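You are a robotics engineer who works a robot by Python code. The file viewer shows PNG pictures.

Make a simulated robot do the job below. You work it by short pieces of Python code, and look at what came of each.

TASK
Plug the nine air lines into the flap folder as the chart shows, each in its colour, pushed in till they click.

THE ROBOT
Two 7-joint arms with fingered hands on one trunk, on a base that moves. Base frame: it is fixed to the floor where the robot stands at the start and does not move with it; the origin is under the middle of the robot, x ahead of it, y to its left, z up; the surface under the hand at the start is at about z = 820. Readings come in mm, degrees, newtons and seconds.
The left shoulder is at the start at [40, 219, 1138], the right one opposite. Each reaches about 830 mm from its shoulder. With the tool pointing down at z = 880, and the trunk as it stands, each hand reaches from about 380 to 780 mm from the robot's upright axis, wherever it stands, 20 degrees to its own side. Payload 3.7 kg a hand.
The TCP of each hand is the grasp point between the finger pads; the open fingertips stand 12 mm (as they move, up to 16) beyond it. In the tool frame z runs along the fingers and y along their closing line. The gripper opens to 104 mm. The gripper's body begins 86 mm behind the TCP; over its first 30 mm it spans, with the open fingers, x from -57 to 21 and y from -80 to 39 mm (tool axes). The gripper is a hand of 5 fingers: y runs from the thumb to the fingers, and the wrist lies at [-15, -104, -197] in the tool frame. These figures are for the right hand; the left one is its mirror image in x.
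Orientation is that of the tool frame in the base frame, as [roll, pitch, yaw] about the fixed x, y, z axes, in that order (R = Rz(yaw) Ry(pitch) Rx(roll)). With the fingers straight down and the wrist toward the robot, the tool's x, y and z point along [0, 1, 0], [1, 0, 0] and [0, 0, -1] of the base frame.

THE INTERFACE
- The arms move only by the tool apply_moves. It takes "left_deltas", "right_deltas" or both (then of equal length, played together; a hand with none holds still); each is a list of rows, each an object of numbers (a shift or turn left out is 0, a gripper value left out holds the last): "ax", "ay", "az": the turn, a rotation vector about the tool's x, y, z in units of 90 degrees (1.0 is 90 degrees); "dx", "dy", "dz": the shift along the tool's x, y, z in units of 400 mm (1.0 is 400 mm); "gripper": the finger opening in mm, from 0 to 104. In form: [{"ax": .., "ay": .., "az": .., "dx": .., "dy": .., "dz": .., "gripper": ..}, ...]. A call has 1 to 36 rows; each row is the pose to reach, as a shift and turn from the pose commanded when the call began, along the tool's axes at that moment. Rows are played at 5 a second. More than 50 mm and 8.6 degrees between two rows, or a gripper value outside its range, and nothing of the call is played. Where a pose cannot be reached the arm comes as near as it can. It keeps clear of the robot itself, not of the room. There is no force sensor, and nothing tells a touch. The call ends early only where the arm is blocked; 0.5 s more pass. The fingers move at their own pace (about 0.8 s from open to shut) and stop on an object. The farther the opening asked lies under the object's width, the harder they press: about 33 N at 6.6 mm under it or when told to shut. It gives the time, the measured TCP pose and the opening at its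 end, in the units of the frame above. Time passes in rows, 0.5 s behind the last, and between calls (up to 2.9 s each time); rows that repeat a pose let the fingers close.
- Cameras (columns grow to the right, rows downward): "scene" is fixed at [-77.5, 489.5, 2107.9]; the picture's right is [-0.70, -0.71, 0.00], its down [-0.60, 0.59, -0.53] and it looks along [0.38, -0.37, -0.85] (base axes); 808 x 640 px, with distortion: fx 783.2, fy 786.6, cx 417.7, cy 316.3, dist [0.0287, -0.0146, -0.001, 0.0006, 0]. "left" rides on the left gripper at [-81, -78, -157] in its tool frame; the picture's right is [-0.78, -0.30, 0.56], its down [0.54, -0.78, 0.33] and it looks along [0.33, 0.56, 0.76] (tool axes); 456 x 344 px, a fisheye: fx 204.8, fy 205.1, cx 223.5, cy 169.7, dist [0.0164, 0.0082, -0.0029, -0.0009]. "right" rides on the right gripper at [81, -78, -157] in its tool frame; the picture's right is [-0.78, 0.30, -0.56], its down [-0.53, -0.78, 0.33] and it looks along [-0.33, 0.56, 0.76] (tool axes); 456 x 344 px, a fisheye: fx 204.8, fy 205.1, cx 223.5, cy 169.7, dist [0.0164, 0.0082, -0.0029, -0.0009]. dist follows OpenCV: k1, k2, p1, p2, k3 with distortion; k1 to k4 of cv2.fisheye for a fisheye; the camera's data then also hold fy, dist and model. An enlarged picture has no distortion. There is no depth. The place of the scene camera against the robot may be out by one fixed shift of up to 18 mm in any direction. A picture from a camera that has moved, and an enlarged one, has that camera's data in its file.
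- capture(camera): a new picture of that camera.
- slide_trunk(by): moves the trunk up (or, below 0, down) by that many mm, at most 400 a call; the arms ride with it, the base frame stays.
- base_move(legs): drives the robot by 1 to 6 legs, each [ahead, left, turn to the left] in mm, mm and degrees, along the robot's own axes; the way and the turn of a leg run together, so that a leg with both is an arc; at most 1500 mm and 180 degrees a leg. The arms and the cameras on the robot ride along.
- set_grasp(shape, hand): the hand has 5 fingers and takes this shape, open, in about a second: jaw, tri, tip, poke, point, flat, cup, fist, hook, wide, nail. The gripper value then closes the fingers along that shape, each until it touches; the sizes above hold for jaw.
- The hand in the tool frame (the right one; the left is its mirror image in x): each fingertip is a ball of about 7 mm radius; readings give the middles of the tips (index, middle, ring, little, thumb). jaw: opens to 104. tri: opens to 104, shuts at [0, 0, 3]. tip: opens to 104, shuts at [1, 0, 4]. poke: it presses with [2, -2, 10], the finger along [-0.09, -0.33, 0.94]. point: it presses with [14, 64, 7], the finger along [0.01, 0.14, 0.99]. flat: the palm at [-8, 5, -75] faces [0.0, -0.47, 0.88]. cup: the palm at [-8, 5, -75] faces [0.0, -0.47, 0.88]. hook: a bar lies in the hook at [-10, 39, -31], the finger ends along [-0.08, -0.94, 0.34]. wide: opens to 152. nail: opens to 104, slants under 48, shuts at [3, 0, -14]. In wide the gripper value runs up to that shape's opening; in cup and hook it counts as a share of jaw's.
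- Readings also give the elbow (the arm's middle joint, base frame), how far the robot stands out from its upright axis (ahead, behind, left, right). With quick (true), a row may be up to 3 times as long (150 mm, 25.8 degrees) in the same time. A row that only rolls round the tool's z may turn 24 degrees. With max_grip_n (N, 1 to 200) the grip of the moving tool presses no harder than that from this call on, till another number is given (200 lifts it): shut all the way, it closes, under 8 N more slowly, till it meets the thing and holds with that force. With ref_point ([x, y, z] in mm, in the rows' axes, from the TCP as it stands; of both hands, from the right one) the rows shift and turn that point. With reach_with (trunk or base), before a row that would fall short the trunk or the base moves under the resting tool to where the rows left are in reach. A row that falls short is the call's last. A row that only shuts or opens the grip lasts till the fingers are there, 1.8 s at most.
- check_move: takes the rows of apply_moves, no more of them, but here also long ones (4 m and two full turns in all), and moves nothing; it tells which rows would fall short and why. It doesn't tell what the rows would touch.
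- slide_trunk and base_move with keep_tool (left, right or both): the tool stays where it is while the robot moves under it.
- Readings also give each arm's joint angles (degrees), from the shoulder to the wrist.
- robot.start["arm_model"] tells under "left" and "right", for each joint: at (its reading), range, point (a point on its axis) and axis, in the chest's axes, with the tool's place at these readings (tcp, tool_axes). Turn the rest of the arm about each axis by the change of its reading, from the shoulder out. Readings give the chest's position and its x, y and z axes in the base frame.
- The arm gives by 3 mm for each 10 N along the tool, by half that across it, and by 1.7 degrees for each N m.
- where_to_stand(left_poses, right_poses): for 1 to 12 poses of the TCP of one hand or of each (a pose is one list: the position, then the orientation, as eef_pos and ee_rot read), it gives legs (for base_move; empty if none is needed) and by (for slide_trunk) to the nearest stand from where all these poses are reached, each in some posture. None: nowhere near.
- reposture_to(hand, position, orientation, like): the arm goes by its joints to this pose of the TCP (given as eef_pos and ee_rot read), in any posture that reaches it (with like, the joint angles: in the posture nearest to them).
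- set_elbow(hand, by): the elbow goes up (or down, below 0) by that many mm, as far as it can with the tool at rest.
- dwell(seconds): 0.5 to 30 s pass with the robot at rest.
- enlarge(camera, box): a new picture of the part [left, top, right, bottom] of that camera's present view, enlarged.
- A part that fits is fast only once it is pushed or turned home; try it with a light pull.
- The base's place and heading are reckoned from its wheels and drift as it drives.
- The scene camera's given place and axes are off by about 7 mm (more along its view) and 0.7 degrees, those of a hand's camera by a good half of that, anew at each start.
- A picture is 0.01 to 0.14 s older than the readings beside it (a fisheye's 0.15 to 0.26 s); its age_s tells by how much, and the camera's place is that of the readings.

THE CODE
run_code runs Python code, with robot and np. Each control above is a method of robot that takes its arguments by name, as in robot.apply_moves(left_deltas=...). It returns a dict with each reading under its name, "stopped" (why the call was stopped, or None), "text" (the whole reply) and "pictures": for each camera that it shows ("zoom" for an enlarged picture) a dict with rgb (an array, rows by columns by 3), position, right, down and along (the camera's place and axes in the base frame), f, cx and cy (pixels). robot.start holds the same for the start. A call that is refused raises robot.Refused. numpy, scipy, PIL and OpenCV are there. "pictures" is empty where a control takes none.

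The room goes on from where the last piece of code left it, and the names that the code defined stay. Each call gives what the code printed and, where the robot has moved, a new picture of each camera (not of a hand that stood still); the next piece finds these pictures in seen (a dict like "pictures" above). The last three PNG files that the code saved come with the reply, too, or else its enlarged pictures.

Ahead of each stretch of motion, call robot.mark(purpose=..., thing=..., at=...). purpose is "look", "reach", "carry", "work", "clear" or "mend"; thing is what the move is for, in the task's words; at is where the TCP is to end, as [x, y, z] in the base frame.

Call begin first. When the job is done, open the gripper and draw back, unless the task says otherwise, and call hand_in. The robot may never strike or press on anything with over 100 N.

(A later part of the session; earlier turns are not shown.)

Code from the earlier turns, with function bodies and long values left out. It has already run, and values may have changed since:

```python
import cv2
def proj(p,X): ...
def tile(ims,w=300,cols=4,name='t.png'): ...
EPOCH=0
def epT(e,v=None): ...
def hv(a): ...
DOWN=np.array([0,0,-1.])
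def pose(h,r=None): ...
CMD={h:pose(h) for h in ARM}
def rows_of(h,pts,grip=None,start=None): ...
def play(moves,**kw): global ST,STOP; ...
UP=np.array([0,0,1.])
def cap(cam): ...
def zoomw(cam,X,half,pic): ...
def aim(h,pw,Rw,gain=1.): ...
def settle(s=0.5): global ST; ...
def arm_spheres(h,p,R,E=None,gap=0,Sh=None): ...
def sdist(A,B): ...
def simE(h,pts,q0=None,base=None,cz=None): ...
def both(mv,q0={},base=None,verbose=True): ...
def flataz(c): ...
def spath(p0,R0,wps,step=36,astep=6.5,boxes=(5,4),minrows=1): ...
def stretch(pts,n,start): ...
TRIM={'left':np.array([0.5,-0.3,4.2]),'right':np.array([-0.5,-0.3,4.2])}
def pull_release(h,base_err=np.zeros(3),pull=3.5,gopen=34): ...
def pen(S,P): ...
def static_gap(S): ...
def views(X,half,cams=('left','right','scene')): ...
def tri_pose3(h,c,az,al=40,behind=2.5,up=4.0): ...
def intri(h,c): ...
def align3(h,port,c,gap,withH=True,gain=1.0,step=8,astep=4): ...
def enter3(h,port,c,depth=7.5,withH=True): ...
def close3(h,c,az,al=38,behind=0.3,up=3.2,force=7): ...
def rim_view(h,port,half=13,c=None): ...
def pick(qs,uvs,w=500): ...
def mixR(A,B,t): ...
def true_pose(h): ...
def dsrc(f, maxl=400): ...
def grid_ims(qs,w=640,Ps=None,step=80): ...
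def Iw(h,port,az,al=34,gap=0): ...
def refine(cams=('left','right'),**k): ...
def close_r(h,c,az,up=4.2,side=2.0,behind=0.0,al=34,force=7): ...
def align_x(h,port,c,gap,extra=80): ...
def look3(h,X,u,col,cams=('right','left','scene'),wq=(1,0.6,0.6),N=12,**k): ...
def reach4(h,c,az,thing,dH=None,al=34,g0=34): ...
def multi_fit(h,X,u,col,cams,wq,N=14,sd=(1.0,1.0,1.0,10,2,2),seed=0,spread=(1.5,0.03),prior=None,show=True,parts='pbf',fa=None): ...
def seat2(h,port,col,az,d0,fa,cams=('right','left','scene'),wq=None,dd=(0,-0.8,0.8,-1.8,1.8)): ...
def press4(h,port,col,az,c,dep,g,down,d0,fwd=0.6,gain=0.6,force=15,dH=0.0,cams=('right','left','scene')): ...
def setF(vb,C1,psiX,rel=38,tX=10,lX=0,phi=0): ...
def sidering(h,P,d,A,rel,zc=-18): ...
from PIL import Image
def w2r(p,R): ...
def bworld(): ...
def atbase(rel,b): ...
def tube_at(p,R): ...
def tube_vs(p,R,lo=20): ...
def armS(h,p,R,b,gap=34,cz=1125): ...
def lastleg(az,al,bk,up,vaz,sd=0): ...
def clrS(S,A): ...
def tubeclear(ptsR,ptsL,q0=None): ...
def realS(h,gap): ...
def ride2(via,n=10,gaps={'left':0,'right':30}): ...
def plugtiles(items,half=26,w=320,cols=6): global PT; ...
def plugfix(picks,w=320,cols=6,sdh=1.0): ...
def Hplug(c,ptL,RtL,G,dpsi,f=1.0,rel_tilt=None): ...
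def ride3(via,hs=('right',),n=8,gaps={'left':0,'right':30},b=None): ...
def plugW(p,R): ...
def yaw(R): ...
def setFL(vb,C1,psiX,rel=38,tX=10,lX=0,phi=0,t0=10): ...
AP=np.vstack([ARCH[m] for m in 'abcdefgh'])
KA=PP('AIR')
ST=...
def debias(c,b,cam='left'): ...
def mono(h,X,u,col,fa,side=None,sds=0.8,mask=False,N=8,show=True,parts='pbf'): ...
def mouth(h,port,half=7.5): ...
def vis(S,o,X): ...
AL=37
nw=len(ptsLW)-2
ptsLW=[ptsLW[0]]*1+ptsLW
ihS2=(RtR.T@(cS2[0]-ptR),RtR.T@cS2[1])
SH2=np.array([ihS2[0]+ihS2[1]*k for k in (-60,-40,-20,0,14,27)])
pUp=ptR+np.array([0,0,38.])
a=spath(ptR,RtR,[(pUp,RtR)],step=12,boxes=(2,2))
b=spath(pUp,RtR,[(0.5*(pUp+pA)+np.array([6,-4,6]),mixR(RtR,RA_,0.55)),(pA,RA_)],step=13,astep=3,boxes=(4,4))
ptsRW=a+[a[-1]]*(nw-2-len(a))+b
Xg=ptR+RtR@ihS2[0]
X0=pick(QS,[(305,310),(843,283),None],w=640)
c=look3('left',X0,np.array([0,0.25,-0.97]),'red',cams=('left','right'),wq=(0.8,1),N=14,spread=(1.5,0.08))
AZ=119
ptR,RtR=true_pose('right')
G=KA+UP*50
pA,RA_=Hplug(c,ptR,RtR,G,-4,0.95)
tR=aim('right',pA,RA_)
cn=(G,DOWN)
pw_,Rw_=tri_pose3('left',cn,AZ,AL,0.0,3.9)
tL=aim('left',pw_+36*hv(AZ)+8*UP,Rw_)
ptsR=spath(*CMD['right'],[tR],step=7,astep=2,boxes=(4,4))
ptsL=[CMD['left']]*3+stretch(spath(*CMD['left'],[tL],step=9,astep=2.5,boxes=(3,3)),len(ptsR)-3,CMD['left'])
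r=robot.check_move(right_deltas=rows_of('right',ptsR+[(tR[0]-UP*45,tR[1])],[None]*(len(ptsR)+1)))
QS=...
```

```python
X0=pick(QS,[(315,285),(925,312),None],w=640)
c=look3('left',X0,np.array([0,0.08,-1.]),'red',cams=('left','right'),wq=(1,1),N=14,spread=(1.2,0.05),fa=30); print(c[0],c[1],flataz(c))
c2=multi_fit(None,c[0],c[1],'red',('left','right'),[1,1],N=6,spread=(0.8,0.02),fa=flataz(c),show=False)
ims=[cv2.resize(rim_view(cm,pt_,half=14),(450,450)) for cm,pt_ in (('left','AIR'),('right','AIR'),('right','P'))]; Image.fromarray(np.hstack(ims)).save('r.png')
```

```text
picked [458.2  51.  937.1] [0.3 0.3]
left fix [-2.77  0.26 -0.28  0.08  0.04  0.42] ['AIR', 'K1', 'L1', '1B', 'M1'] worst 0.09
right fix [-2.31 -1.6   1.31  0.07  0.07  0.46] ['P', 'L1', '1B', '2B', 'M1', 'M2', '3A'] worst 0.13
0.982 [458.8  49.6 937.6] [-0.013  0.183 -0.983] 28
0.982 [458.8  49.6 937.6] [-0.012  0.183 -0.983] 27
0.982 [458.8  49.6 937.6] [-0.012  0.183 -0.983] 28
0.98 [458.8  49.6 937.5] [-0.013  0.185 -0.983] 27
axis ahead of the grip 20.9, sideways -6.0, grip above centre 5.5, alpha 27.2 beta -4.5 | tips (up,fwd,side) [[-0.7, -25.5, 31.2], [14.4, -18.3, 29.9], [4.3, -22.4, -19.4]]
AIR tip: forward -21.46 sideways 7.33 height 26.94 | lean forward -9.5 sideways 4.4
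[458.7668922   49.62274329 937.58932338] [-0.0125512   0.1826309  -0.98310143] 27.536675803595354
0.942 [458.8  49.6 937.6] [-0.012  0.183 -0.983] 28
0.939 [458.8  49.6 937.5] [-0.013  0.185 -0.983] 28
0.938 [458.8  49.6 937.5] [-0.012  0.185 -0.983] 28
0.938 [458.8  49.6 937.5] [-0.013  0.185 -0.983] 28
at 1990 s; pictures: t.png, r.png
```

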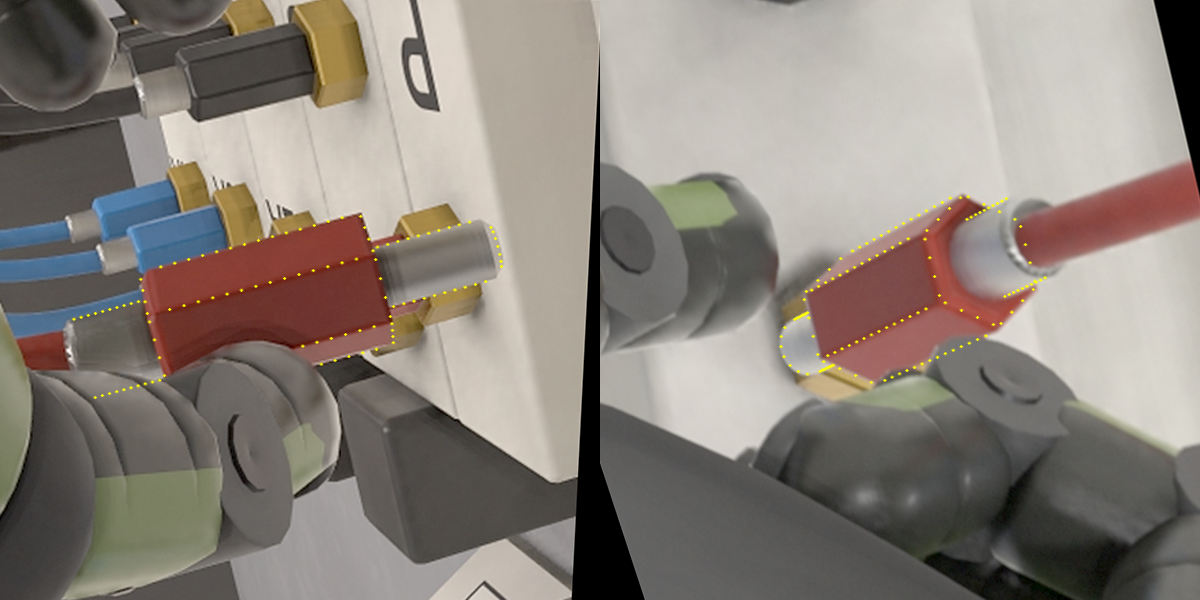

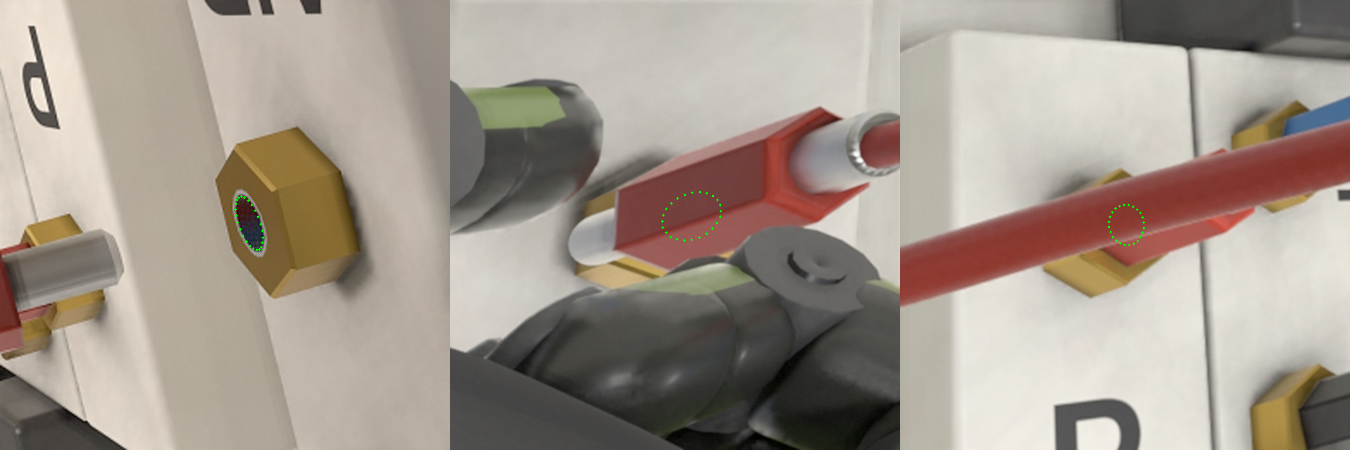

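```python
AZ=118; AL=36; cST=c
t=aim('left',*tri_pose3('left',c,AZ,AL,0.0,3.9)); pts=spath(*CMD['left'],[t],step=14,astep=3); both({'left':pts})
SR=realS('right',0); SL=arm_spheres('left',t[0],t[1],simE('left',pts)[-1][1],28); print(sdist(SL,SR))
_,p2,R2=Iw('left','AIR',AZ,al=AL,gap=-14); print('static at seat',round(static_gap(arm_spheres('left',p2,R2,None,30))))
if sdist(SL,SR)[0]>10:
    cn=reach4('left',c,AZ,'red plug for AIR',al=AL,g0=34); settle(1.0); refine(('left','right'))
    intri('left',cST)
    c=multi_fit('left',cST[0],cST[1],'red',('left','right'),[1,0.5],N=6,spread=(0.7,0.02),fa=28); intri('left',c)
```

```text
left 11 rows; min margin 31 end 38 jump 2 q [59, 47, -52, 106, 99, -63, -94] elbow [ 408.  452. 1015.]
  arms gap 20 at row 10 spheres [23, 25] end 20
(np.float64(19.434678975243386), (np.int64(23), np.int64(25)))
static at seat 31
t 1991.1 stopped None
left [456.9  28.7 943.6] err [-0.3  2.2  0. ] [-0.1  0.2  0. ] gap 28.7 tips [-8.2, 21.7, 4.0] [-0.3, -21.0, 2.8] q [61, 48, -54, 106, 101, -62, -94] elbow [405.6, 457.6, 1022.5] cz 1121.7
left fix [-2.66  0.47 -1.1   0.01 -0.05  0.43] ['AIR', 'K1', 'L1', 'L2', 'M1'] worst 0.11
right fix [-2.33 -1.62  1.19  0.07  0.06  0.46] ['P', 'L1', '1B', '2B', 'M1', 'M2', '3A'] worst 0.14
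axis ahead of the grip 0.9, sideways 0.7, grip above centre 4.3, alpha 36.0 beta -0.2 | tips (up,fwd,side) [[-2.5, -6.2, 21.4], [11.5, 3.9, 21.0], [4.4, -2.5, -21.4]]
0.841 [459.2  43.3 934.9] [-0.008  0.186 -0.982] 24
0.836 [459.2  43.5 935. ] [-0.009  0.183 -0.983] 24
0.818 [459.   46.2 936.4] [-0.005  0.164 -0.986] 23
0.817 [459.   46.3 936.4] [-0.005  0.164 -0.986] 23
axis ahead of the grip 7.0, sideways 3.4, grip above centre 5.7, alpha 35.9 beta -0.5 | tips (up,fwd,side) [[-1.0, -12.3, 18.6], [13.1, -2.2, 18.2], [5.7, -8.6, -24.1]]
at 1993 s; pictures: scene, left, t.png
```

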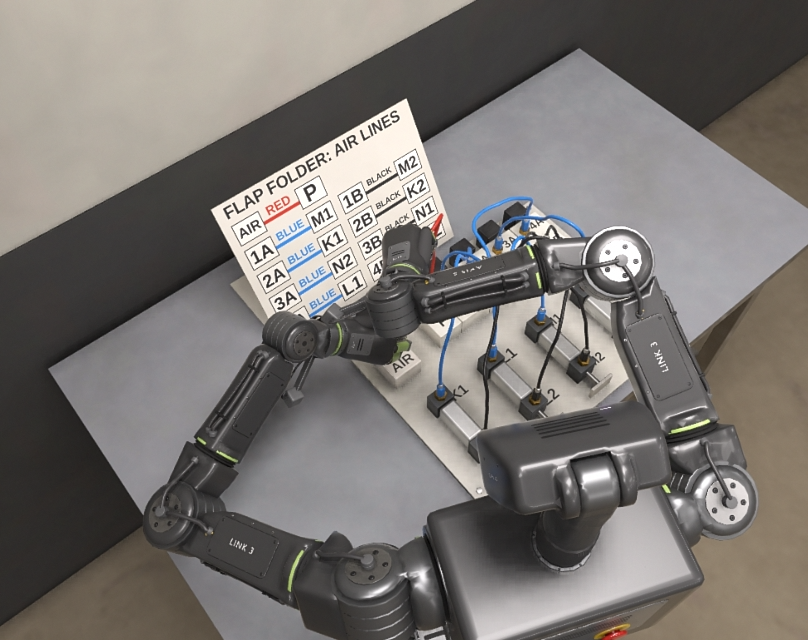

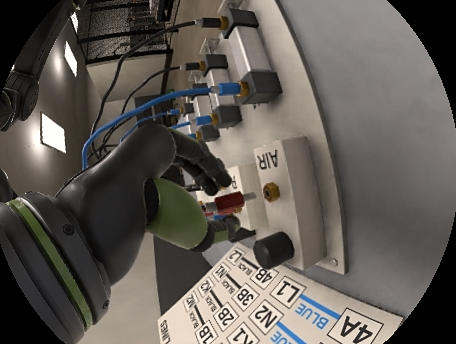

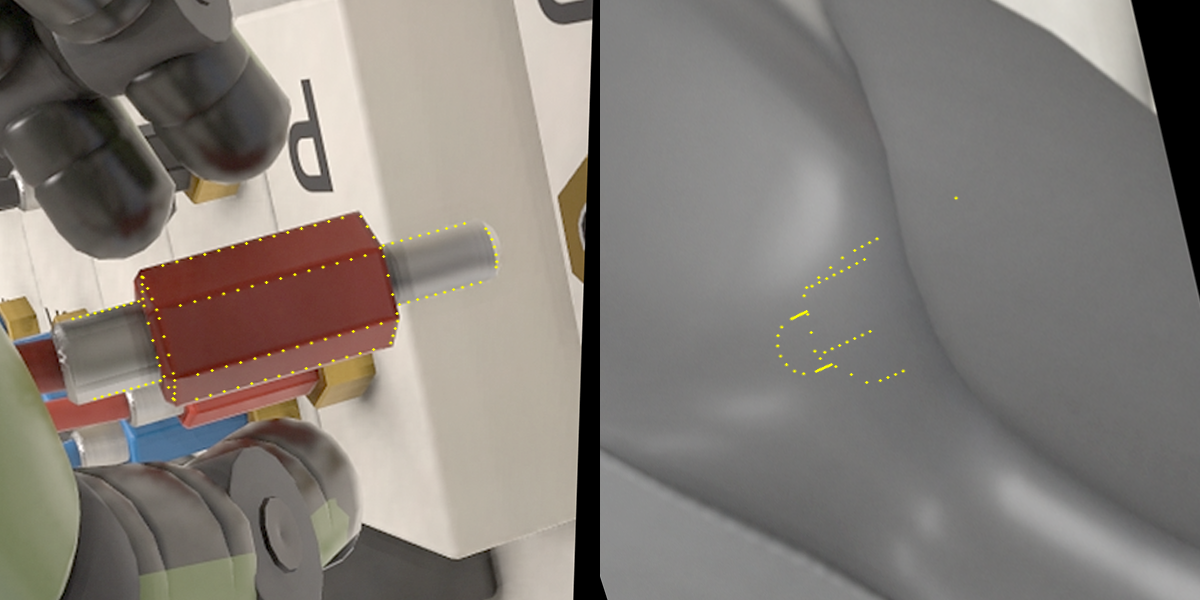

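```python
import inspect
c=cST
print(c)
print(pose('left')[0], pose('right')[0])
```

```text
(array([458.7668922 ,  49.62274329, 937.58932338]), array([-0.0125512 ,  0.1826309 , -0.98310143]), array([0.53237913, 0.83346144, 0.1480354 ]), array([ 0.84641298, -0.52152466, -0.10768982]))
[456.9  29.  943.4] [ 447.7  -48.9 1090.5]
at 1993 s; pictures: none, as the robot has not moved
```

```python
for f in [close_r, mono, align_x, enter3, seat2, press4, pull_release]:
    try: dsrc(f)
    except Exception as e: print(e)
```

```text
close_r (h, c, az, up=4.2, side=2.0, behind=0.0, al=34, force=7)
  true_pose h ()/1 unpack_sequenc ->('pt', 'Rt'); c 0 [] Rt None None s2 1 t2 [] side * + t1 tuple c 1 None binary_slice ()/1 + ->cc; close3 ('h', 'cc') ('az', 'al') ('behind', 'up') force ('al', 'behind', 'up', 'force') ()/7 RETNone
mono (h, X, u, col, fa, side=None, sds=0.8, mask=False, N=8, show=True, parts='pbf')
  zoomw h X 34 cap h ()/1 ()/4 1 [] ->q; true_pose h ()/1 unpack_sequenc ->pt; ->Rt; np .random .RandomState 0 ()/1 ->rs; l0 ->res;
  side pop_jump_if_no None jump_forward Rt h pt sds side t5 <code> make_function set_function_a ->pr;
  range N ()/1 get_iter for_iter ->i;
  ('X', 'rs') .randn 3 ()/1 0.8 * i 0 > * + ->Xi; ('u', 'rs') .randn 3 ()/1 0.02 * i 0 > * + ->uu; uu np .linalg .norm uu ()/1 /= ->uu;
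  min range 0 60 ()/2 Xi fa uu t3 <code> make_function set_function_a ('key',) ()/2 ->ro;
  res .append cem_plug q l1 Xi t1 tuple frame uu np .radians ro ()/1 (1, 0, 0) ()/3 ()/1 + mask to_bool pop_jump_if_fa h jump_forward None ('col', 'i') (1, 1, 1, 4, 2, 2) pr 360 False parts ('seed', 'sd', 'prior', 'N', 'coarse', 'parts') ()/10 ()/1 jump_backward
  end_for
  res .sort <code> make_function ('key',) ()/1
  res None 3 binary_slice get_iter for_iter unpack_sequenc ->cc; ->s; ->_; print round s 3 ()/2 cc 0 [] .round 1 ()/1 cc 1 [] .round 3 ()/1 round flataz cc ()/1 ()/1 ()/4 jump_backward end_for
  res 0 [] 0 [] ->c;
  show to_bool pop_jump_if_fa tile show_fit q l1 c None 700 ('w',) ()/4 700 1 ()/3
  intri h c ()/2 report PORT c AZ ()/3 c RET
align_x (h, port, c, gap, extra=80)
  align3 ('h', 'port') ('c', 'gap') ()/4 unpack_sequenc ->('mv', 'cn'); OTHER h [] ->Hh; epT EPOCH ()/1 unpack_sequenc ->('Re', '_'); len ('mv', 'Hh') [] 0 [] ()/1 ->('n', 'Re'); .T np .r_ c 1 [] None 2 binary_slice 0 t2 [] @ extra * ->e;
  enumerate ('mv', 'Hh') [] 0 [] ()/1 get_iter i p R swap l0 swap get_iter for_iter unpack_sequenc ->i; unpack_sequenc ->('p', 'R'); ('p', 'e') i 1 + * n / + R t2 list_append jump_backward end_for swap ->R; ->p; ->i; None t2 ('mv', 'Hh') store_subscr
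  robot .mark 'carry' 'plug into ' port + ('mv', 'h') [] 0 [] -1 [] 0 [] get_iter x swap l0 swap get_iter for_iter ->x; float x ()/1 list_append jump_backward end_for swap ->x; ('purpose', 'thing', 'at') ()/3 play mv ()/1 settle 0.5 ()/1 cn RET
  swap
  swap ->R; ->p; ->i; reraise
  swap
  swap ->x; reraise
enter3 (h, port, c, depth=7.5, withH=True)
  c 0 [] 27 c 1 [] * + portpos port BOARD ()/2 - ->e; np .r_ e None 2 binary_slice 0 t2 [] neg ->lat; 31 np .r_ c 1 [] None 2 binary_slice 0 t2 [] * ->up;
  ('lat', 'lat') UP max e 2 [] 1.0 - 0 ()/2 * - l2 (1.5, 0) (4.5, 0.4) depth 1 t2 t3 get_iter z f swap l0 swap get_iter for_iter unpack_sequenc ->('z', 'f'); ('lat', 'up') f * + UP e 2 [] z + * - list_append jump_backward end_for swap ->f; ->z; + ->ds;
  robot .mark 'work' 'plug into ' port + CMD h [] 0 [] ds -1 [] + .tolist ()/0 ('purpose', 'thing', 'at') ()/3
  shift_both ('h', 'ds') None withH ()/4 RET
  swap
  swap ->f; ->z; reraise
seat2 (h, port, col, az, d0, fa, cams=('right', 'left', 'scene'), wq=None, dd=(0, -0.8, 0.8, -1.8, 1.8))
  refine cams ()/1 PP port ()/1 ->K; wq copy to_bool pop_jump_if_tr 1 l1 0.6 l1 len cams ()/1 1 - * + ->wq;
  K d0 t2 <code> make_function set_function_a ->pr_;
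  cams get_iter cm swap l0 swap get_iter for_iter ->cm; zoomw cm K UP 27 d0 - * + 34 cap cm ()/1 ()/4 1 [] list_append jump_backward end_for ->qs; ->cm; zip ('wq', 'qs') ()/2 get_iter w q swap l0 swap get_iter for_iter unpack_sequenc ->('w', 'q'); q pop_jump_if_no jump_backward w list_append jump_backward end_for ->wq; ->w; ->q; qs get_iter q swap l0 swap get_iter for_iter ->('q', 'q'); pop_jump_if_no jump_backward q list_append jump_backward end_for ->qs; ->q; l0 ->res;
  enumerate dd get_iter d df swap l0 swap get_iter for_iter ->d; (0, -7, 7) get_iter get_iter for_iter ->df; d df t2 list_append jump_backward end_for jump_backward end_for swap ->df; ->d; ()/1 get_iter for_iter unpack_sequenc ->i; unpack_sequenc ->d; ->df;
  K UP 27 d0 - d - * + ->Xi; min range 0 60 1 ()/3 Xi df fa t3 <code> make_function set_function_a ('key',) ()/2 ->ro;
  res .append cem_plug qs Xi t1 tuple frame DOWN np .radians ro ()/1 (1, 0, 0) ()/3 ()/1 + ('h', 'col') i (0.7, 0.5, 0.5, 4, 1.5, 1.5) ('wq', 'pr_') 300 False d0 6 bool(<) pop_jump_if_fa 'pbf' jump_forward 'bf' ('seed', 'sd', 'wq', 'prior', 'N', 'coarse', 'parts') ()/11 ()/1 jump_backward
  end_for
  res .sort <code> make_function ('key',) ()/1 res 0 [] unpack_sequenc ->c; ->s; ->_; hv az ()/1 neg ->D; np .cross UP D ()/2 ->S; c 0 [] 27 c 1 [] * + K - 2 [] neg ->dep;
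  true_pose h ()/1 unpack_sequenc ->pt; ->Rt; pt Rt TRIM h [] @ + K - ->g;
  print '%s depth %.1f lean fwd %.1f side %.1f flat %.0f score %.2f | grip fwd %.1f side %.1f up %.1f' port dep np .degrees c 1 [] D @ ()/1 np .degrees c 1 [] S @ ()/1 flataz c ()/1 s g D @ g S @ g 2 [] t9 % 'alt' res 1 6 binary_slice get_iter r swap l0 swap get_iter for_iter ->r; round r 1 [] 2 ()/2 round r 0 [] 0 [] 27 r 0 [] 1 [] * + K - 2 [] neg 1 ()/2 t2 list_append jump_backward end_for swap ->r; ()/3
  tile show_fit qs c h 600 ('w',) ()/4 600 len qs ()/1 ()/3 print 'lag' pose h ()/1 0 [] CMD h [] 0 [] - BE - .round 1 ()/1 ()/2 intri h c ()/2 c dep g t3 RET
  swap
  swap ->cm; reraise
  swap
  swap ->q; ->w; reraise
  swap
  swap ->q; reraise
  swap
  swap ->df; ->d; reraise
  swap
  swap ->r; reraise
press4 (h, port, col, az, c, dep, g, down, d0, fwd=0.6, gain=0.6, force=15, dH=0.0, cams=('right', 'left', 'scene'))
  max 2 int np .ceil abs down ()/1 3 / ()/1 ()/1 1 + ()/2 ->rows; nudge ('h', 'c') ('g', 'dep') ('gain', 'down') rows ('rows',) ()/7 ->pts; epT EPOCH ()/1 unpack_sequenc ->Re; ->_;
  enumerate pts ()/1 get_iter i p R swap l0 swap get_iter for_iter unpack_sequenc ->i; unpack_sequenc ->p; ->R; p Re .T hv az ()/1 neg @ fwd * i 1 + * len pts ()/1 / + R t2 list_append jump_backward end_for ->pts; ->p; ->i; ->R;
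  robot .mark 'work' 'press the plug home in ' port + pts -1 [] 0 [] .tolist ()/0 ('purpose', 'thing', 'at') ()/3 ('h', 'pts') 0 t2 m1 ->mv;
  dH to_bool pop_jump_if_fa
  OTHER h [] ->Hh; range len pts ()/1 ()/1 get_iter i swap l0 swap get_iter for_iter ->i; CMD Hh [] 0 [] UP dH * i 1 + * len pts ()/1 / - CMD Hh [] 1 [] t2 list_append jump_backward end_for swap ->i; None t2 mv Hh store_subscr
  play mv force ('max_grip_n',) ()/2 settle 0.5 ()/1
  seat2 ('h', 'port') ('col', 'az') d0 flataz c ()/1 cams ()/7 RET
  swap
  swap ->R; ->p; ->i; reraise
  swap
  swap ->i; reraise
pull_release (h, base_err=array([0., 0., 0.]), pull=3.5, gopen=34)
  CMD h [] unpack_sequenc ->('pc', 'Rc'); pose h ()/1 0 [] base_err - ->pn;
  robot .mark 'work' 'light pull on the plug' pn UP pull * + .tolist ()/0 ('purpose', 'thing', 'at') ()/3
  play h 0.5 ('pc', 'pn') + * Rc t2 ('pn', 'Rc') t2 pn UP pull * + Rc t2 pn UP pull * + Rc t2 pn UP 1 * + Rc t2 pn UP 2 * + Rc t2 l6 None None None None 24 gopen l6 t2 m1 ()/1 RETNone
at 1993 s; pictures: none, as the robot has not moved
```

```python
dsrc(close3); dsrc(aim); dsrc(intri)
print(true_pose('left')[0], CMD['left'][0], pose('left')[0], TRIM)
intri('left',cST)
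```

```text
close3 (h, c, az, al=38, behind=0.3, up=3.2, force=7)
  tri_pose3 ('h', 'c') ('az', 'al') ('behind', 'up') ()/6 unpack_sequenc ->('pw', 'Rw'); true_pose h ()/1 unpack_sequenc ->('pt', 'Rt'); epT EPOCH ()/1 unpack_sequenc ->('Re', '_'); CMD h [] unpack_sequenc ->('pc', 'Rc'); ('pw', 'Rw') TRIM h [] @ + ('pt', 'Rt') TRIM h [] @ + - ->d; print 'last shift' d .round 1 ()/1 ()/2
  np .linalg .norm d ()/1 1.0 bool(>) pop_jump_if_fa ('pc', 'Re') .T d @ + Rc t2 ->t; play h t t l2 None 0 l2 t2 m1 force ('max_grip_n',) ()/2 jump_forward
  play ('h', 'pc') Rc t2 l1 0 t2 m1 force ('max_grip_n',) ()/2
  settle 0.5 ()/1 RETNone
aim (h, pw, Rw, gain=1.0)
  true_pose h ()/1 unpack_sequenc ->('pt', 'Rt'); CMD h [] unpack_sequenc ->('pc', 'Rc'); epT EPOCH ()/1 unpack_sequenc ->('Re', 't');
  ('pc', 'Re') .T ('pw', 'pt') - @ + Re .T Rw @ Rt .T @ Re @ Rc @ t2 RET
intri (h, c)
  true_pose h ()/1 unpack_sequenc ->('pt', 'Rt'); h 'right' bool(==) pop_jump_if_fa 1 jump_forward -1 ->('sx', 'Rt'); .T c 0 [] pt - @ ->('Cl', 'Rt'); .T c 1 [] @ ->ul;
  Cl TRIM h [] - ->d; np .cross ul l0 (0, 1, 0) list_extend ()/2 sx * ->('n', 'n'); np .linalg .norm n ()/1 /= ->n; np .cross ('n', 'ul') ()/2 sx * ->s; np .array ST h '_fingertips' + [] ()/1 l0 (0, 1, 4) list_extend [] Cl - ->F;
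  print 'axis ahead of the grip %.1f, sideways %.1f, grip above centre %.1f, alpha %.1f beta %.1f' ('d', 'n') @ d 1 [] ('d', 'ul') @ ul 1 [] * - ('d', 'ul') @ np .degrees np .arctan2 ul 2 [] ('sx', 'ul') 0 [] * ()/2 ()/1 np .degrees np .arcsin ul 1 [] ()/1 ()/1 t5 % '| tips (up,fwd,side)' np .c_ F neg ul @ ('F', 'n') @ ('F', 's') @ t3 [] .round 1 ()/1 .tolist ()/0 ()/3
  ('Cl', 'ul') t2 RET
[456.98681258  52.59552349 944.63353714] [457.17860118  26.5193854  943.57142819] [456.9  29.  943.4] {'left': array([ 0.5, -0.3,  4.2]), 'right': array([-0.5, -0.3,  4.2])}
axis ahead of the grip 0.9, sideways 0.7, grip above centre 4.3, alpha 36.0 beta -0.2 | tips (up,fwd,side) [[-2.5, -6.2, 21.4], [11.5, 3.9, 21.0], [4.4, -2.5, -21.4]]
at 1993 s; pictures: none, as the robot has not moved
```

```python
robot.mark(purpose='reach',thing='red line plug',at=[float(x) for x in CMD['left'][0]])
close_r('left',cST,AZ,up=4.3,side=0.6,behind=0.2,al=AL,force=8)
print({k:ST[k] for k in ST if 'grip' in k or 'open' in k})
refine(('left',))
c=mono('left',cST[0],cST[1],'red',27,side=-0.8)
```

```text
last shift [-0.8 -1.2 -0.2]
t 1994.4 stopped None
left [455.9  27.9 943.3] err [-0.5  2.6 -0.1] [-0.1  0.3 -0. ] gap 9.2 tips [-8.1, 9.2, 4.3] [-0.2, -15.7, 2.7] q [60, 48, -54, 106, 100, -61, -94] elbow [404.7, 455.5, 1021.6] cz 1121.7
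{}
left fix [-3.28 -0.3   0.11  0.02 -0.03  0.36] ['AIR', 'K1', 'L1', 'L2', 'M1'] worst 0.06
0.795 [460.5  47.  936.7] [ 0.009  0.111 -0.994] 19
0.794 [460.5  47.  936.7] [ 0.009  0.112 -0.994] 19
0.794 [460.5  47.  936.7] [ 0.009  0.111 -0.994] 19
axis ahead of the grip 2.6, sideways -0.7, grip above centre 4.6, alpha 40.2 beta 0.7 | tips (up,fwd,side) [[-2.7, -8.4, 8.8], [10.8, 2.9, 10.4], [5.2, -4.2, -14.7]]
AIR tip: forward -16.51 sideways 6.88 height 25.74 | lean forward -5.4 sideways 3.5
at 1995 s; pictures: scene, left, t.png
```

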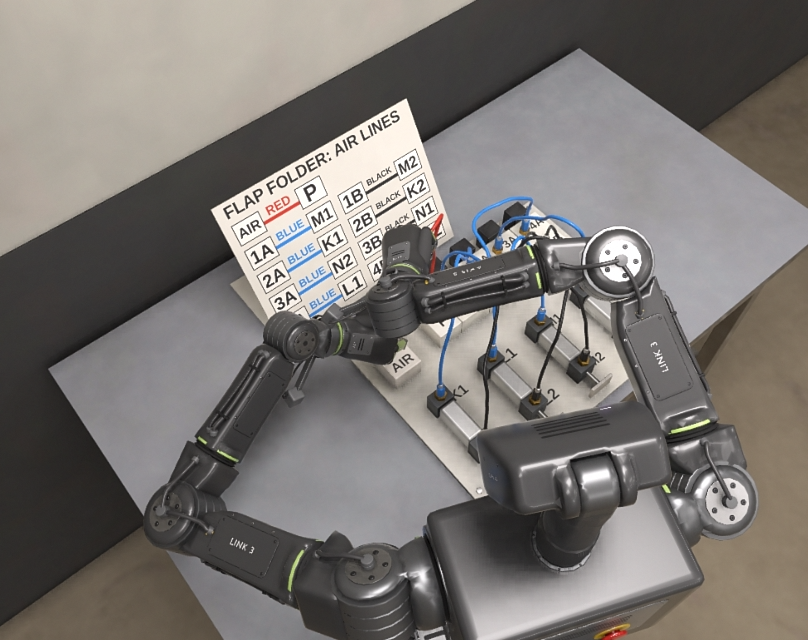

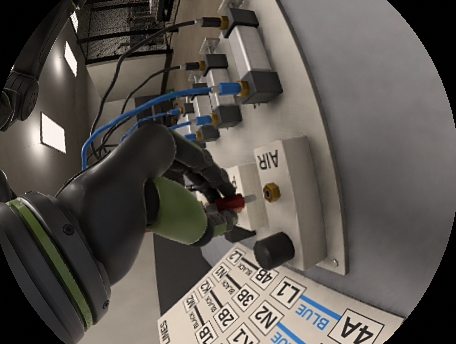

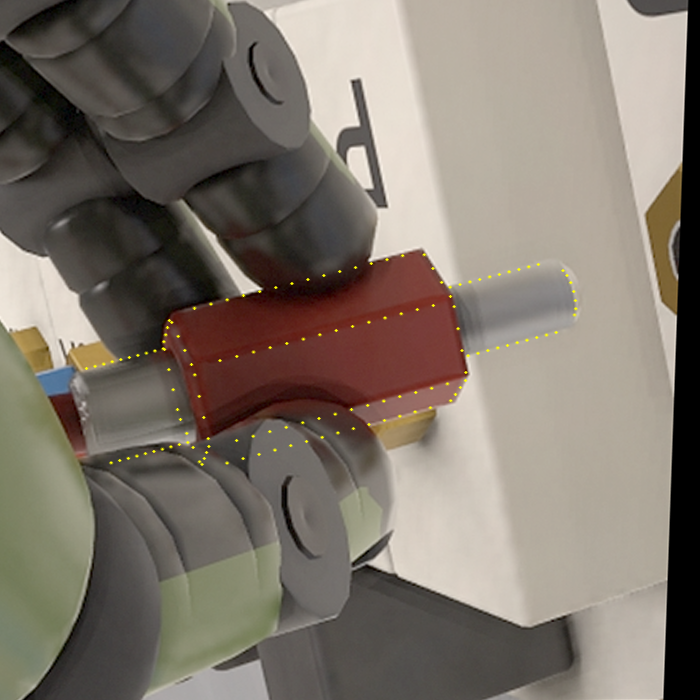

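```python
refine(('scene','right'))
ims=[]
for cam in ('scene','right','left'):
    try:
        r=zoomw(cam,c[0]+c[1]*10,45,cap(cam))
        if r[1] is not None: ims.append(r[1]['rgb'])
    except Exception as e: print(cam,e)
tile(ims,500,3,'s.png')
mv,cn=align3('left','AIR',c,3.5)
print(cn)
for h in mv: print(h,len(mv[h][0]),mv[h][0][-1][0].round(1),CMD[h][0].round(1))
dsrc(both); dsrc(align3)
```

```text
scene no ports; last fix kept
right fix [-2.22 -1.46  1.06  0.05  0.06  0.45] ['P', 'L1', '1B', 'M1', 'M2', '3A', 'N1'] worst 0.18
(array([462.41881494,  32.22946582, 914.60949073]), array([ 0.,  0., -1.]))
left 5 [458.1  11.3 920.8] [456.4  25.3 943.4]
right 5 [ 451.1  -61.6 1069.1] [ 449.2  -49.3 1091.1]
both (mv, q0={}, base=None, verbose=True)
  max <code> make_function mv .values ()/0 get_iter ()/0 ()/1 ->n; ARM get_iter h swap m0 swap get_iter for_iter ->('h', 'h'); list mv .get h CMD h [] l1 ()/2 ()/1 map_add jump_backward end_for ->P; ->h; P .items ()/0 get_iter h v swap m0 swap get_iter for_iter unpack_sequenc ->('h', 'v'); ('h', 'v') v -1 [] l1 n len v ()/1 - * + map_add jump_backward end_for ->P; ->h; ->v;
  ARM get_iter h swap m0 swap get_iter for_iter ->('h', 'h'); simE ('h', 'P') h [] q0 .get h ()/1 base ()/4 map_add jump_backward end_for ->O; ->h;
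  range n ()/1 get_iter i swap l0 swap get_iter for_iter ->i; sdist arm_spheres 'left' l1 P 'left' [] i [] list_extend O 'left' [] i [] 1 [] list_append 30 list_append ()/6 ()/0 arm_spheres 'right' l1 P 'right' [] i [] list_extend O 'right' [] i [] 1 [] list_append 30 list_append ()/6 ()/0 ()/2 list_append jump_backward end_for ->d; ->i;
  int np .argmin d get_iter x swap l0 swap get_iter for_iter ->('x', 'x'); 0 [] list_append jump_backward end_for swap ->x; ()/1 ()/1 ->k;
  verbose to_bool pop_jump_if_fa
  mv get_iter for_iter ->h; print h len ('mv', 'h') [] ()/1 'rows; min margin' round min <code> make_function ('O', 'h') [] get_iter ()/0 ()/1 ()/1 'end' round ('O', 'h') [] -1 [] 2 [] ()/1 'jump' round max <code> make_function ('O', 'h') [] get_iter ()/0 ()/1 ()/1 'q' ('O', 'h') [] -1 [] 0 [] .round ()/0 .astype int ()/1 .tolist ()/0 'elbow' ('O', 'h') [] -1 [] 1 [] .round ()/0 ()/12 jump_backward end_for
  print '  arms gap' round ('d', 'k') [] 0 [] ()/1 'at row' k 'spheres' ('d', 'k') [] 1 [] get_iter x swap l0 swap get_iter for_iter ->x; int x ()/1 list_append jump_backward end_for swap ->x; 'end' round d -1 [] 0 [] ()/1 ()/8
  ARM get_iter h swap m0 swap get_iter for_iter ->('h', 'h'); ('O', 'h') [] -1 [] 0 [] map_add jump_backward end_for swap ->h; RET
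  swap
  swap ->h; reraise
  swap
  swap ->v; ->h; reraise
  swap
  swap ->h; reraise
  swap
  swap ->i; reraise
  swap
  swap ->x; reraise
  swap
  swap ->x; reraise
  swap
  swap ->h; reraise
align3 (h, port, c, gap, withH=True, gain=1.0, step=8, astep=4)
  true_pose h ()/1 unpack_sequenc ->('pt', 'Rt'); portpos port BOARD ()/2 ->K; epT EPOCH ()/1 unpack_sequenc ->('Re', '_');
  np .cross c 1 [] DOWN ()/2 ->rv; Rot .from_rotvec rv np .linalg .norm rv ()/1 / np .arcsin np .linalg .norm rv ()/1 ()/1 * gain * ()/1 .as_matrix ()/0 ->Q;
  K UP 27 gap + * + ->Cn; aim ('h', 'Cn') ('Q', 'pt') c 0 [] - @ + ('Q', 'Rt') @ ()/3 ->t; path l0 CMD h [] list_extend t l1 list_append ()/6 ('step', 'astep') 2 ('step', 'astep', 'minrows') c3 ()/1 ->pts; h pts None t2 m1 ->mv;
  withH to_bool pop_jump_if_fa
  OTHER h [] ->H; Cn 23 UP * + c 0 [] 23 c 1 [] * - - ->d; stretch CMD H [] 0 [] Re .T d @ + CMD H [] 1 [] t2 l1 len pts ()/1 CMD H [] ()/3 None t2 mv H store_subscr
  mv Cn DOWN t2 t2 RET
at 1995 s; pictures: s.png
```

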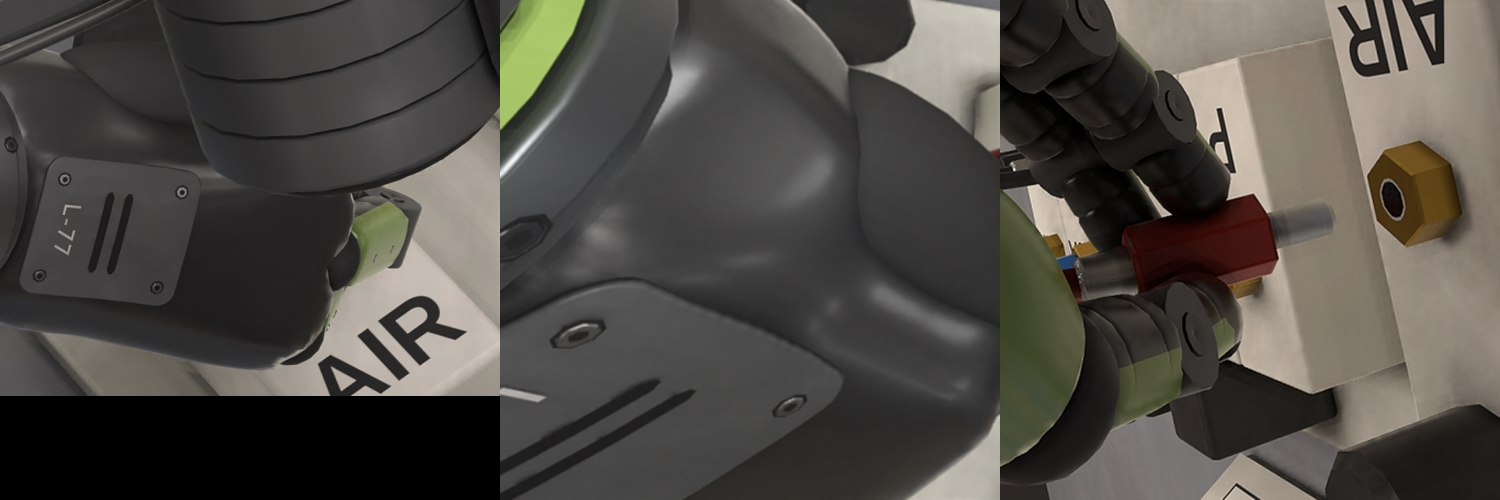

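```python
c1=c
c2=mono('left',c1[0],c1[1],'red',20,side=None,show=False)
c3=mono('left',c1[0],c1[1],'red',20,side=0.2,sds=0.3,show=True)
q=zoomw('left',c1[0],34,cap('left'))[1]
ray=c1[0]-np.array(q['position']); ray/=np.linalg.norm(ray); print('ray',ray.round(3), 'free fit along ray',((c2[0]-c1[0])@ray).round(2),((c3[0]-c1[0])@ray).round(2))
```

```text
0.781 [460.6  46.9 936.5] [ 0.009  0.109 -0.994] 19
0.781 [460.6  46.9 936.5] [ 0.009  0.11  -0.994] 19
0.781 [460.6  46.8 936.5] [ 0.009  0.11  -0.994] 20
axis ahead of the grip 2.8, sideways -0.7, grip above centre 4.7, alpha 40.3 beta 0.7 | tips (up,fwd,side) [[-2.5, -8.6, 8.8], [10.9, 2.7, 10.5], [5.3, -4.4, -14.7]]
AIR tip: forward -16.25 sideways 6.87 height 25.56 | lean forward -5.3 sideways 3.4
0.779 [460.7  45.5 935.9] [ 0.009  0.109 -0.994] 20
0.779 [460.7  45.5 935.9] [ 0.008  0.109 -0.994] 20
0.779 [460.7  45.5 935.9] [ 0.009  0.109 -0.994] 20
axis ahead of the grip 4.2, sideways -0.1, grip above centre 5.1, alpha 40.3 beta 0.8 | tips (up,fwd,side) [[-2.1, -9.9, 8.2], [11.4, 1.4, 9.8], [5.8, -5.8, -15.3]]
AIR tip: forward -14.99 sideways 6.27 height 24.97 | lean forward -5.3 sideways 3.4
ray [ 0.068 -0.937 -0.341] free fit along ray 0.22 1.73
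at 1995 s; pictures: t.png
```

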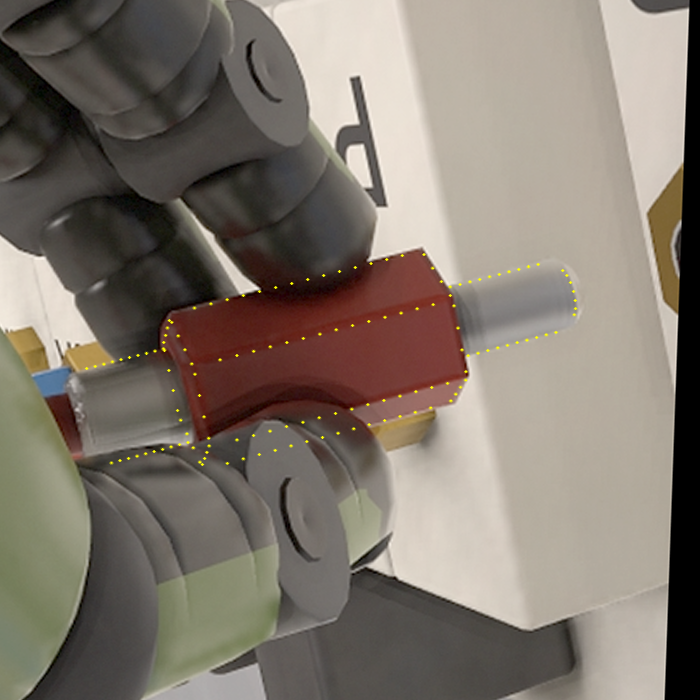

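```python
c=(c1[0]-1.2*ray,)+tuple(c1[1:])
intri('left',c)
mv,cn=align3('left','AIR',c,3.5)
Re,_=epT(EPOCH)
for extra in (0,90):
    e=Re.T@np.r_[c[1][:2],0]*extra; n=len(mv['right'][0])
    R_=[(p+e*(i+1)/n,R) for i,(p,R) in enumerate(mv['right'][0])]
    print(extra,e.round(1)); both({'left':mv['left'][0],'right':R_})
    # further down
    both({'left':[(mv['left'][0][-1][0]-UP*26,mv['left'][0][-1][1])],'right':[(R_[-1][0]-UP*20,R_[-1][1])]})
print(true_pose('right')[0])
```

```text
axis ahead of the grip 1.6, sideways -1.2, grip above centre 4.3, alpha 40.2 beta 0.7 | tips (up,fwd,side) [[-3.0, -7.4, 9.3], [10.5, 3.9, 10.9], [4.9, -3.2, -14.2]]
0 [0. 0. 0.]
left 5 rows; min margin 33 end 33 jump 2 q [54, 47, -52, 104, 100, -55, -101] elbow [399. 456. 996.]
right 5 rows; min margin 14 end 18 jump 3 q [120, -2, -108, 89, 63, -97, 86] elbow [ 162. -129. 1274.]
  arms gap 22 at row 0 spheres [23, 25] end 41
left 1 rows; min margin 27 end 27 jump 10 q [50, 46, -52, 103, 100, -53, -104] elbow [393. 457. 984.]
right 1 rows; min margin 18 end 18 jump 7 q [118, -3, -109, 90, 61, -97, 89] elbow [ 168. -130. 1263.]
  arms gap 45 at row 0 spheres [23, 25] end 45
90 [ 1. 10.  0.]
left 5 rows; min margin 33 end 33 jump 2 q [54, 47, -52, 104, 100, -55, -101] elbow [399. 456. 996.]
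right 5 rows; min margin 13 end 17 jump 3 q [119, -4, -107, 88, 63, -98, 86] elbow [ 167. -123. 1271.]
  arms gap 21 at row 0 spheres [23, 25] end 36
left 1 rows; min margin 27 end 27 jump 10 q [50, 46, -52, 103, 100, -53, -104] elbow [393. 457. 984.]
right 1 rows; min margin 17 end 17 jump 6 q [117, -4, -108, 89, 61, -98, 88] elbow [ 172. -124. 1260.]
  arms gap 41 at row 0 spheres [23, 25] end 41
[ 451.24175413  -27.03793754 1091.70148598]
at 1995 s; pictures: none, as the robot has not moved
```

```python
cn=align_x('left','AIR',c,3.5,extra=140)
refine(('left',))
c4=mono('left',cn[0]+1.2*ray,cn[1],'red',20,side=-0.8)
mouth('left','AIR')
```

```text
t 1996.3 stopped None
left [457.3  11.8 921. ] err [-0.9  1.7  0.5] [ 0.2  0.1 -0. ] gap 8.4 tips [-8.7, 7.9, 4.4] [-0.2, -15.7, 2.7] q [55, 48, -54, 104, 102, -54, -102] elbow [396.7, 457.5, 1004.8] cz 1122.2
right [ 452.9  -47.6 1068.9] err [ 0.2 -0.5  0.2] [-0.3 -0.3 -0.1] gap 0.0 tips [4.9, -11.9, -4.0] [-5.7, 8.9, -4.2] q [112, -3, -99, 87, 54, -106, 83] elbow [177.6, -136.0, 1240.4] cz 1122.2
Traceback (most recent call last):
  File "code767", line 2, in <module>
    refine(('left',))
    ~~~~~~^^^^^^^^^^^
  File "code461", line 6, in refine
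    refine_cam(cm,**kk)
    ~~~~~~~~~~^^^^^^^^^
  File "code477", line 16, in refine_cam
    s=least_squares(f,x0,loss='soft_l1',f_scale=2,args=(ob,)); e=np.linalg.norm(s.fun[:-6].reshape(-1,3),axis=1)*0.12
  File "code477", line 13, in f
    q=corr(o['p'],cam,None,T,x); d=ray(q,o['uv']); v=PP(o['port'])-q['position']; r+=list((v-(v@d)*d)/0.12)
                                   ~~~^^^^^^^^^^^
TypeError: 'numpy.ndarray' object is not callable
at 1998 s; pictures: scene, right, left, 14491_zoom.png, 14492_zoom.png, 14493_zoom.png
```

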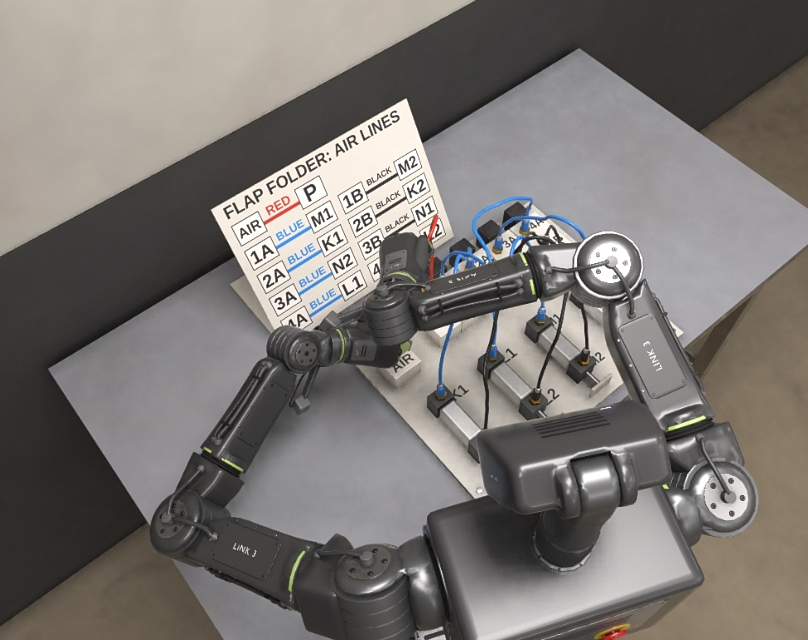

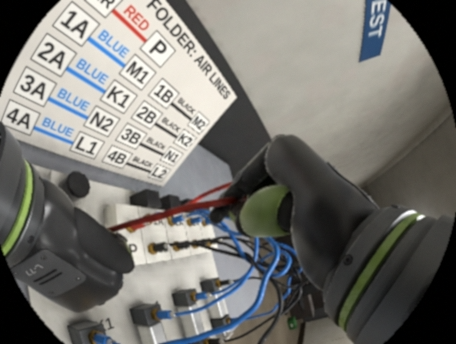

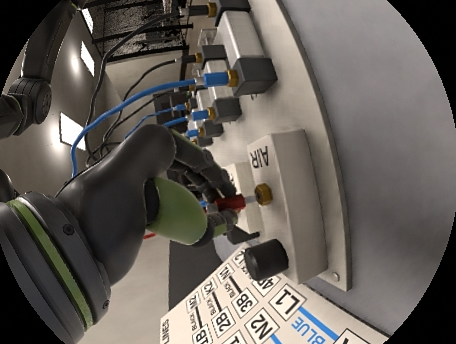

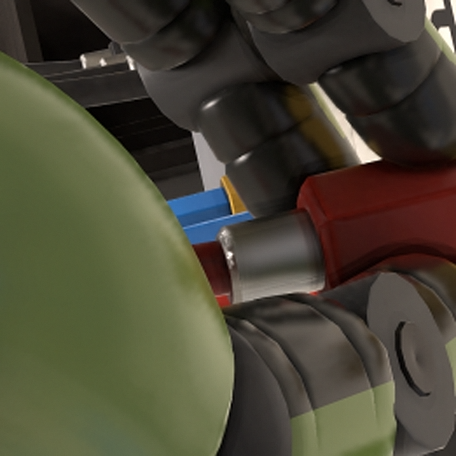

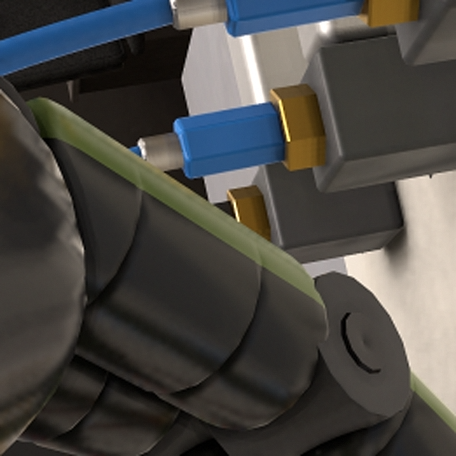

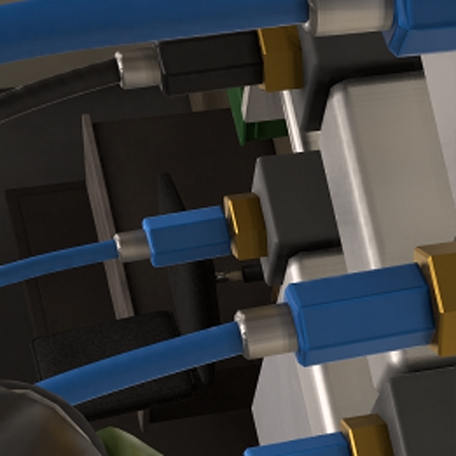

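```python
RAYV=ray
import types
fs=[k for k,v in globals().items() if isinstance(v,types.FunctionType) and 'ray' in v.__code__.co_names]
print(fs)
import gc
print([o for o in gc.get_objects() if isinstance(o,types.FunctionType) and o.__name__=='ray'])
dsrc(proj)
print({k:(v if k!='rgb' else v.shape) for k,v in seen['left'].items()})
print({k:(v if k!='rgb' else v.shape) for k,v in seen['scene'].items()})
print({k:(v if k!='rgb' else v.shape) for k,v in q.items()})
```

```text
['onz', 'tri', 'res0', 'res1', 'BA', 'fit_click', 'plane_of', 'by_eye', 'on_ray', 'anchor']
[]
proj (p, X)
  np .atleast_2d np .array X float ()/2 ()/1 ->('X', 'X'); p 'position' [] - ->d;
  ('d', 'p') 'right' [] @ ->('x', 'd'); p 'down' [] @ ->('y', 'd'); p 'along' [] @ ->z;
  p 'f' [] ->('fx', 'p'); .get 'fy' fx ()/2 ->('fy', 'p'); .get 'model' ()/1 ->m;
  m 'fisheye' bool(==) pop_jump_if_fa
  np .hypot ('x', 'y') ()/2 ->r; np .arctan2 ('r', 'z') ()/2 ->('th', 'p'); 'dist' [] ->k;
  th 1 k 0 [] th 2 ** * + k 1 [] th 4 ** * + k 2 [] th 6 ** * + k 3 [] th 8 ** * + * ->td;
  x np .maximum r 1e-09 ()/2 / td * ->('a', 'y'); np .maximum r 1e-09 ()/2 / td * ->b; jump_forward
  ('x', 'z') / ->('a', 'y'); z / ->b;
  m 'radial' bool(==) pop_jump_if_fa
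  p 'dist' [] unpack_sequenc ->k1; ->k2; ->p1; ->p2; ->k3; ('a', 'a') * ('b', 'b') * + ->r2; 1 k1 r2 * + k2 r2 2 ** * + k3 r2 3 ** * + ->g;
  a g * 2 p1 * a * b * + p2 r2 2 a * a * + * + b g * p1 r2 2 b * b * + * + 2 p2 * a * b * + ->('b', 'a');
  np .stack ('fx', 'a') * p 'cx' [] + ('fy', 'b') * p 'cy' [] + l2 -1 ()/2 RET
{'position': array([445.8, 200. , 963.4]), 'right': array([ 0.2448,  0.2111, -0.9463]), 'down': array([ 0.9607, -0.1843,  0.2075]), 'along': array([-0.1306, -0.9599, -0.2479]), 'f': 204.8, 'cx': 223.5, 'cy': 169.7, 'fy': 205.1, 'dist': array([ 0.0164,  0.0082, -0.0029, -0.0009]), 'model': 'fisheye', 'age_s': 0.228, 'rgb': (344, 456, 3)}
{'position': array([ -77.6,  489.2, 2107.9]), 'right': array([-0.7019, -0.7122,  0.    ]), 'down': array([-0.6027,  0.594 , -0.5328]), 'along': array([ 0.3795, -0.374 , -0.8462]), 'f': 783.2, 'cx': 417.7, 'cy': 316.3, 'fy': 786.6, 'dist': array([ 0.0287, -0.0146, -0.001 ,  0.0006,  0.    ]), 'model': 'radial', 'age_s': 0.127, 'rgb': (640, 808, 3)}
{'position': array([ 447.19900101,  230.75485315, 1003.59283521]), 'right': array([ 0.24718779,  0.31992056, -0.91468647]), 'down': array([ 0.96353739, -0.18124772,  0.19692137]), 'along': array([-0.10270508, -0.92997632, -0.35305589]), 'f': 1235.3, 'cx': 192.4, 'cy': 13.5, 'age_s': 0.214, 'rgb': (456, 456, 3)}
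at 1998 s; pictures: none, as the robot has not moved
```

```python
def ray(p,uv):
    uv=np.array(uv,float); one=uv.ndim==1; U=np.atleast_2d(uv)
    fx=p['f']; fy=p.get('fy',fx); m=p.get('model')
    a=(U[:,0]-p['cx'])/fx; b=(U[:,1]-p['cy'])/fy
    if m=='fisheye':
        k=p['dist']; td=np.hypot(a,b); th=td.copy()
        for _ in range(20):
            g=th*(1+k[0]*th**2+k[1]*th**4+k[2]*th**6+k[3]*th**8)-td
            dg=1+3*k[0]*th**2+5*k[1]*th**4+7*k[2]*th**6+9*k[3]*th**8
            th=th-g/dg
        s=np.sin(th)/np.maximum(td,1e-12); V=np.c_[a*s,b*s,np.cos(th)]
    else:
        if m=='radial':
            k1,k2,p1,p2,k3=p['dist']; a0,b0=a.copy(),b.copy()
            for _ in range(20):
                r2=a*a+b*b; g=1+k1*r2+k2*r2**2+k3*r2**3
                a,b=(a0-2*p1*a*b-p2*(r2+2*a*a))/g,(b0-p1*(r2+2*b*b)-2*p2*a*b)/g
        V=np.c_[a,b,np.ones(len(a))]
    M=np.array([p['right'],p['down'],p['along']],float)
    D=np.linalg.solve(M,V.T).T; D/=np.linalg.norm(D,axis=1)[:,None]
    return D[0] if one else D
for p_ in (seen['left'],seen['scene'],q):
    print(proj(p_,np.array(p_['position'])+300*ray(p_,[100,250])).round(3))
refine(('left',))
c4=mono('left',cn[0]+1.2*RAYV,cn[1],'red',20,side=-0.8)
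mouth('left','AIR')
```

```text
[[100. 250.]]
[[100. 250.]]
[[100. 250.]]
left fix [-0.83  1.22 -1.07  0.   -0.08  0.45] ['AIR', 'K1', 'L1', 'L2', 'M1'] worst 0.12
0.771 [462.8  30.  913.9] [ 0.025 -0.043 -0.999] 18
0.771 [462.8  30.  913.9] [ 0.025 -0.043 -0.999] 18
0.771 [462.8  30.  913.9] [ 0.025 -0.042 -0.999] 18
axis ahead of the grip 2.6, sideways -0.8, grip above centre 5.0, alpha 43.1 beta 1.0 | tips (up,fwd,side) [[-2.0, -8.8, 8.8], [10.2, 2.3, 10.7], [6.6, -4.9, -14.5]]
AIR tip: forward 3.44 sideways -0.68 height 2.82 | lean forward 2.8 sideways 0.1
elev 22.3 az -86.0 px/mm 15.782422224477997
at 1998 s; pictures: t.png, r.png
```

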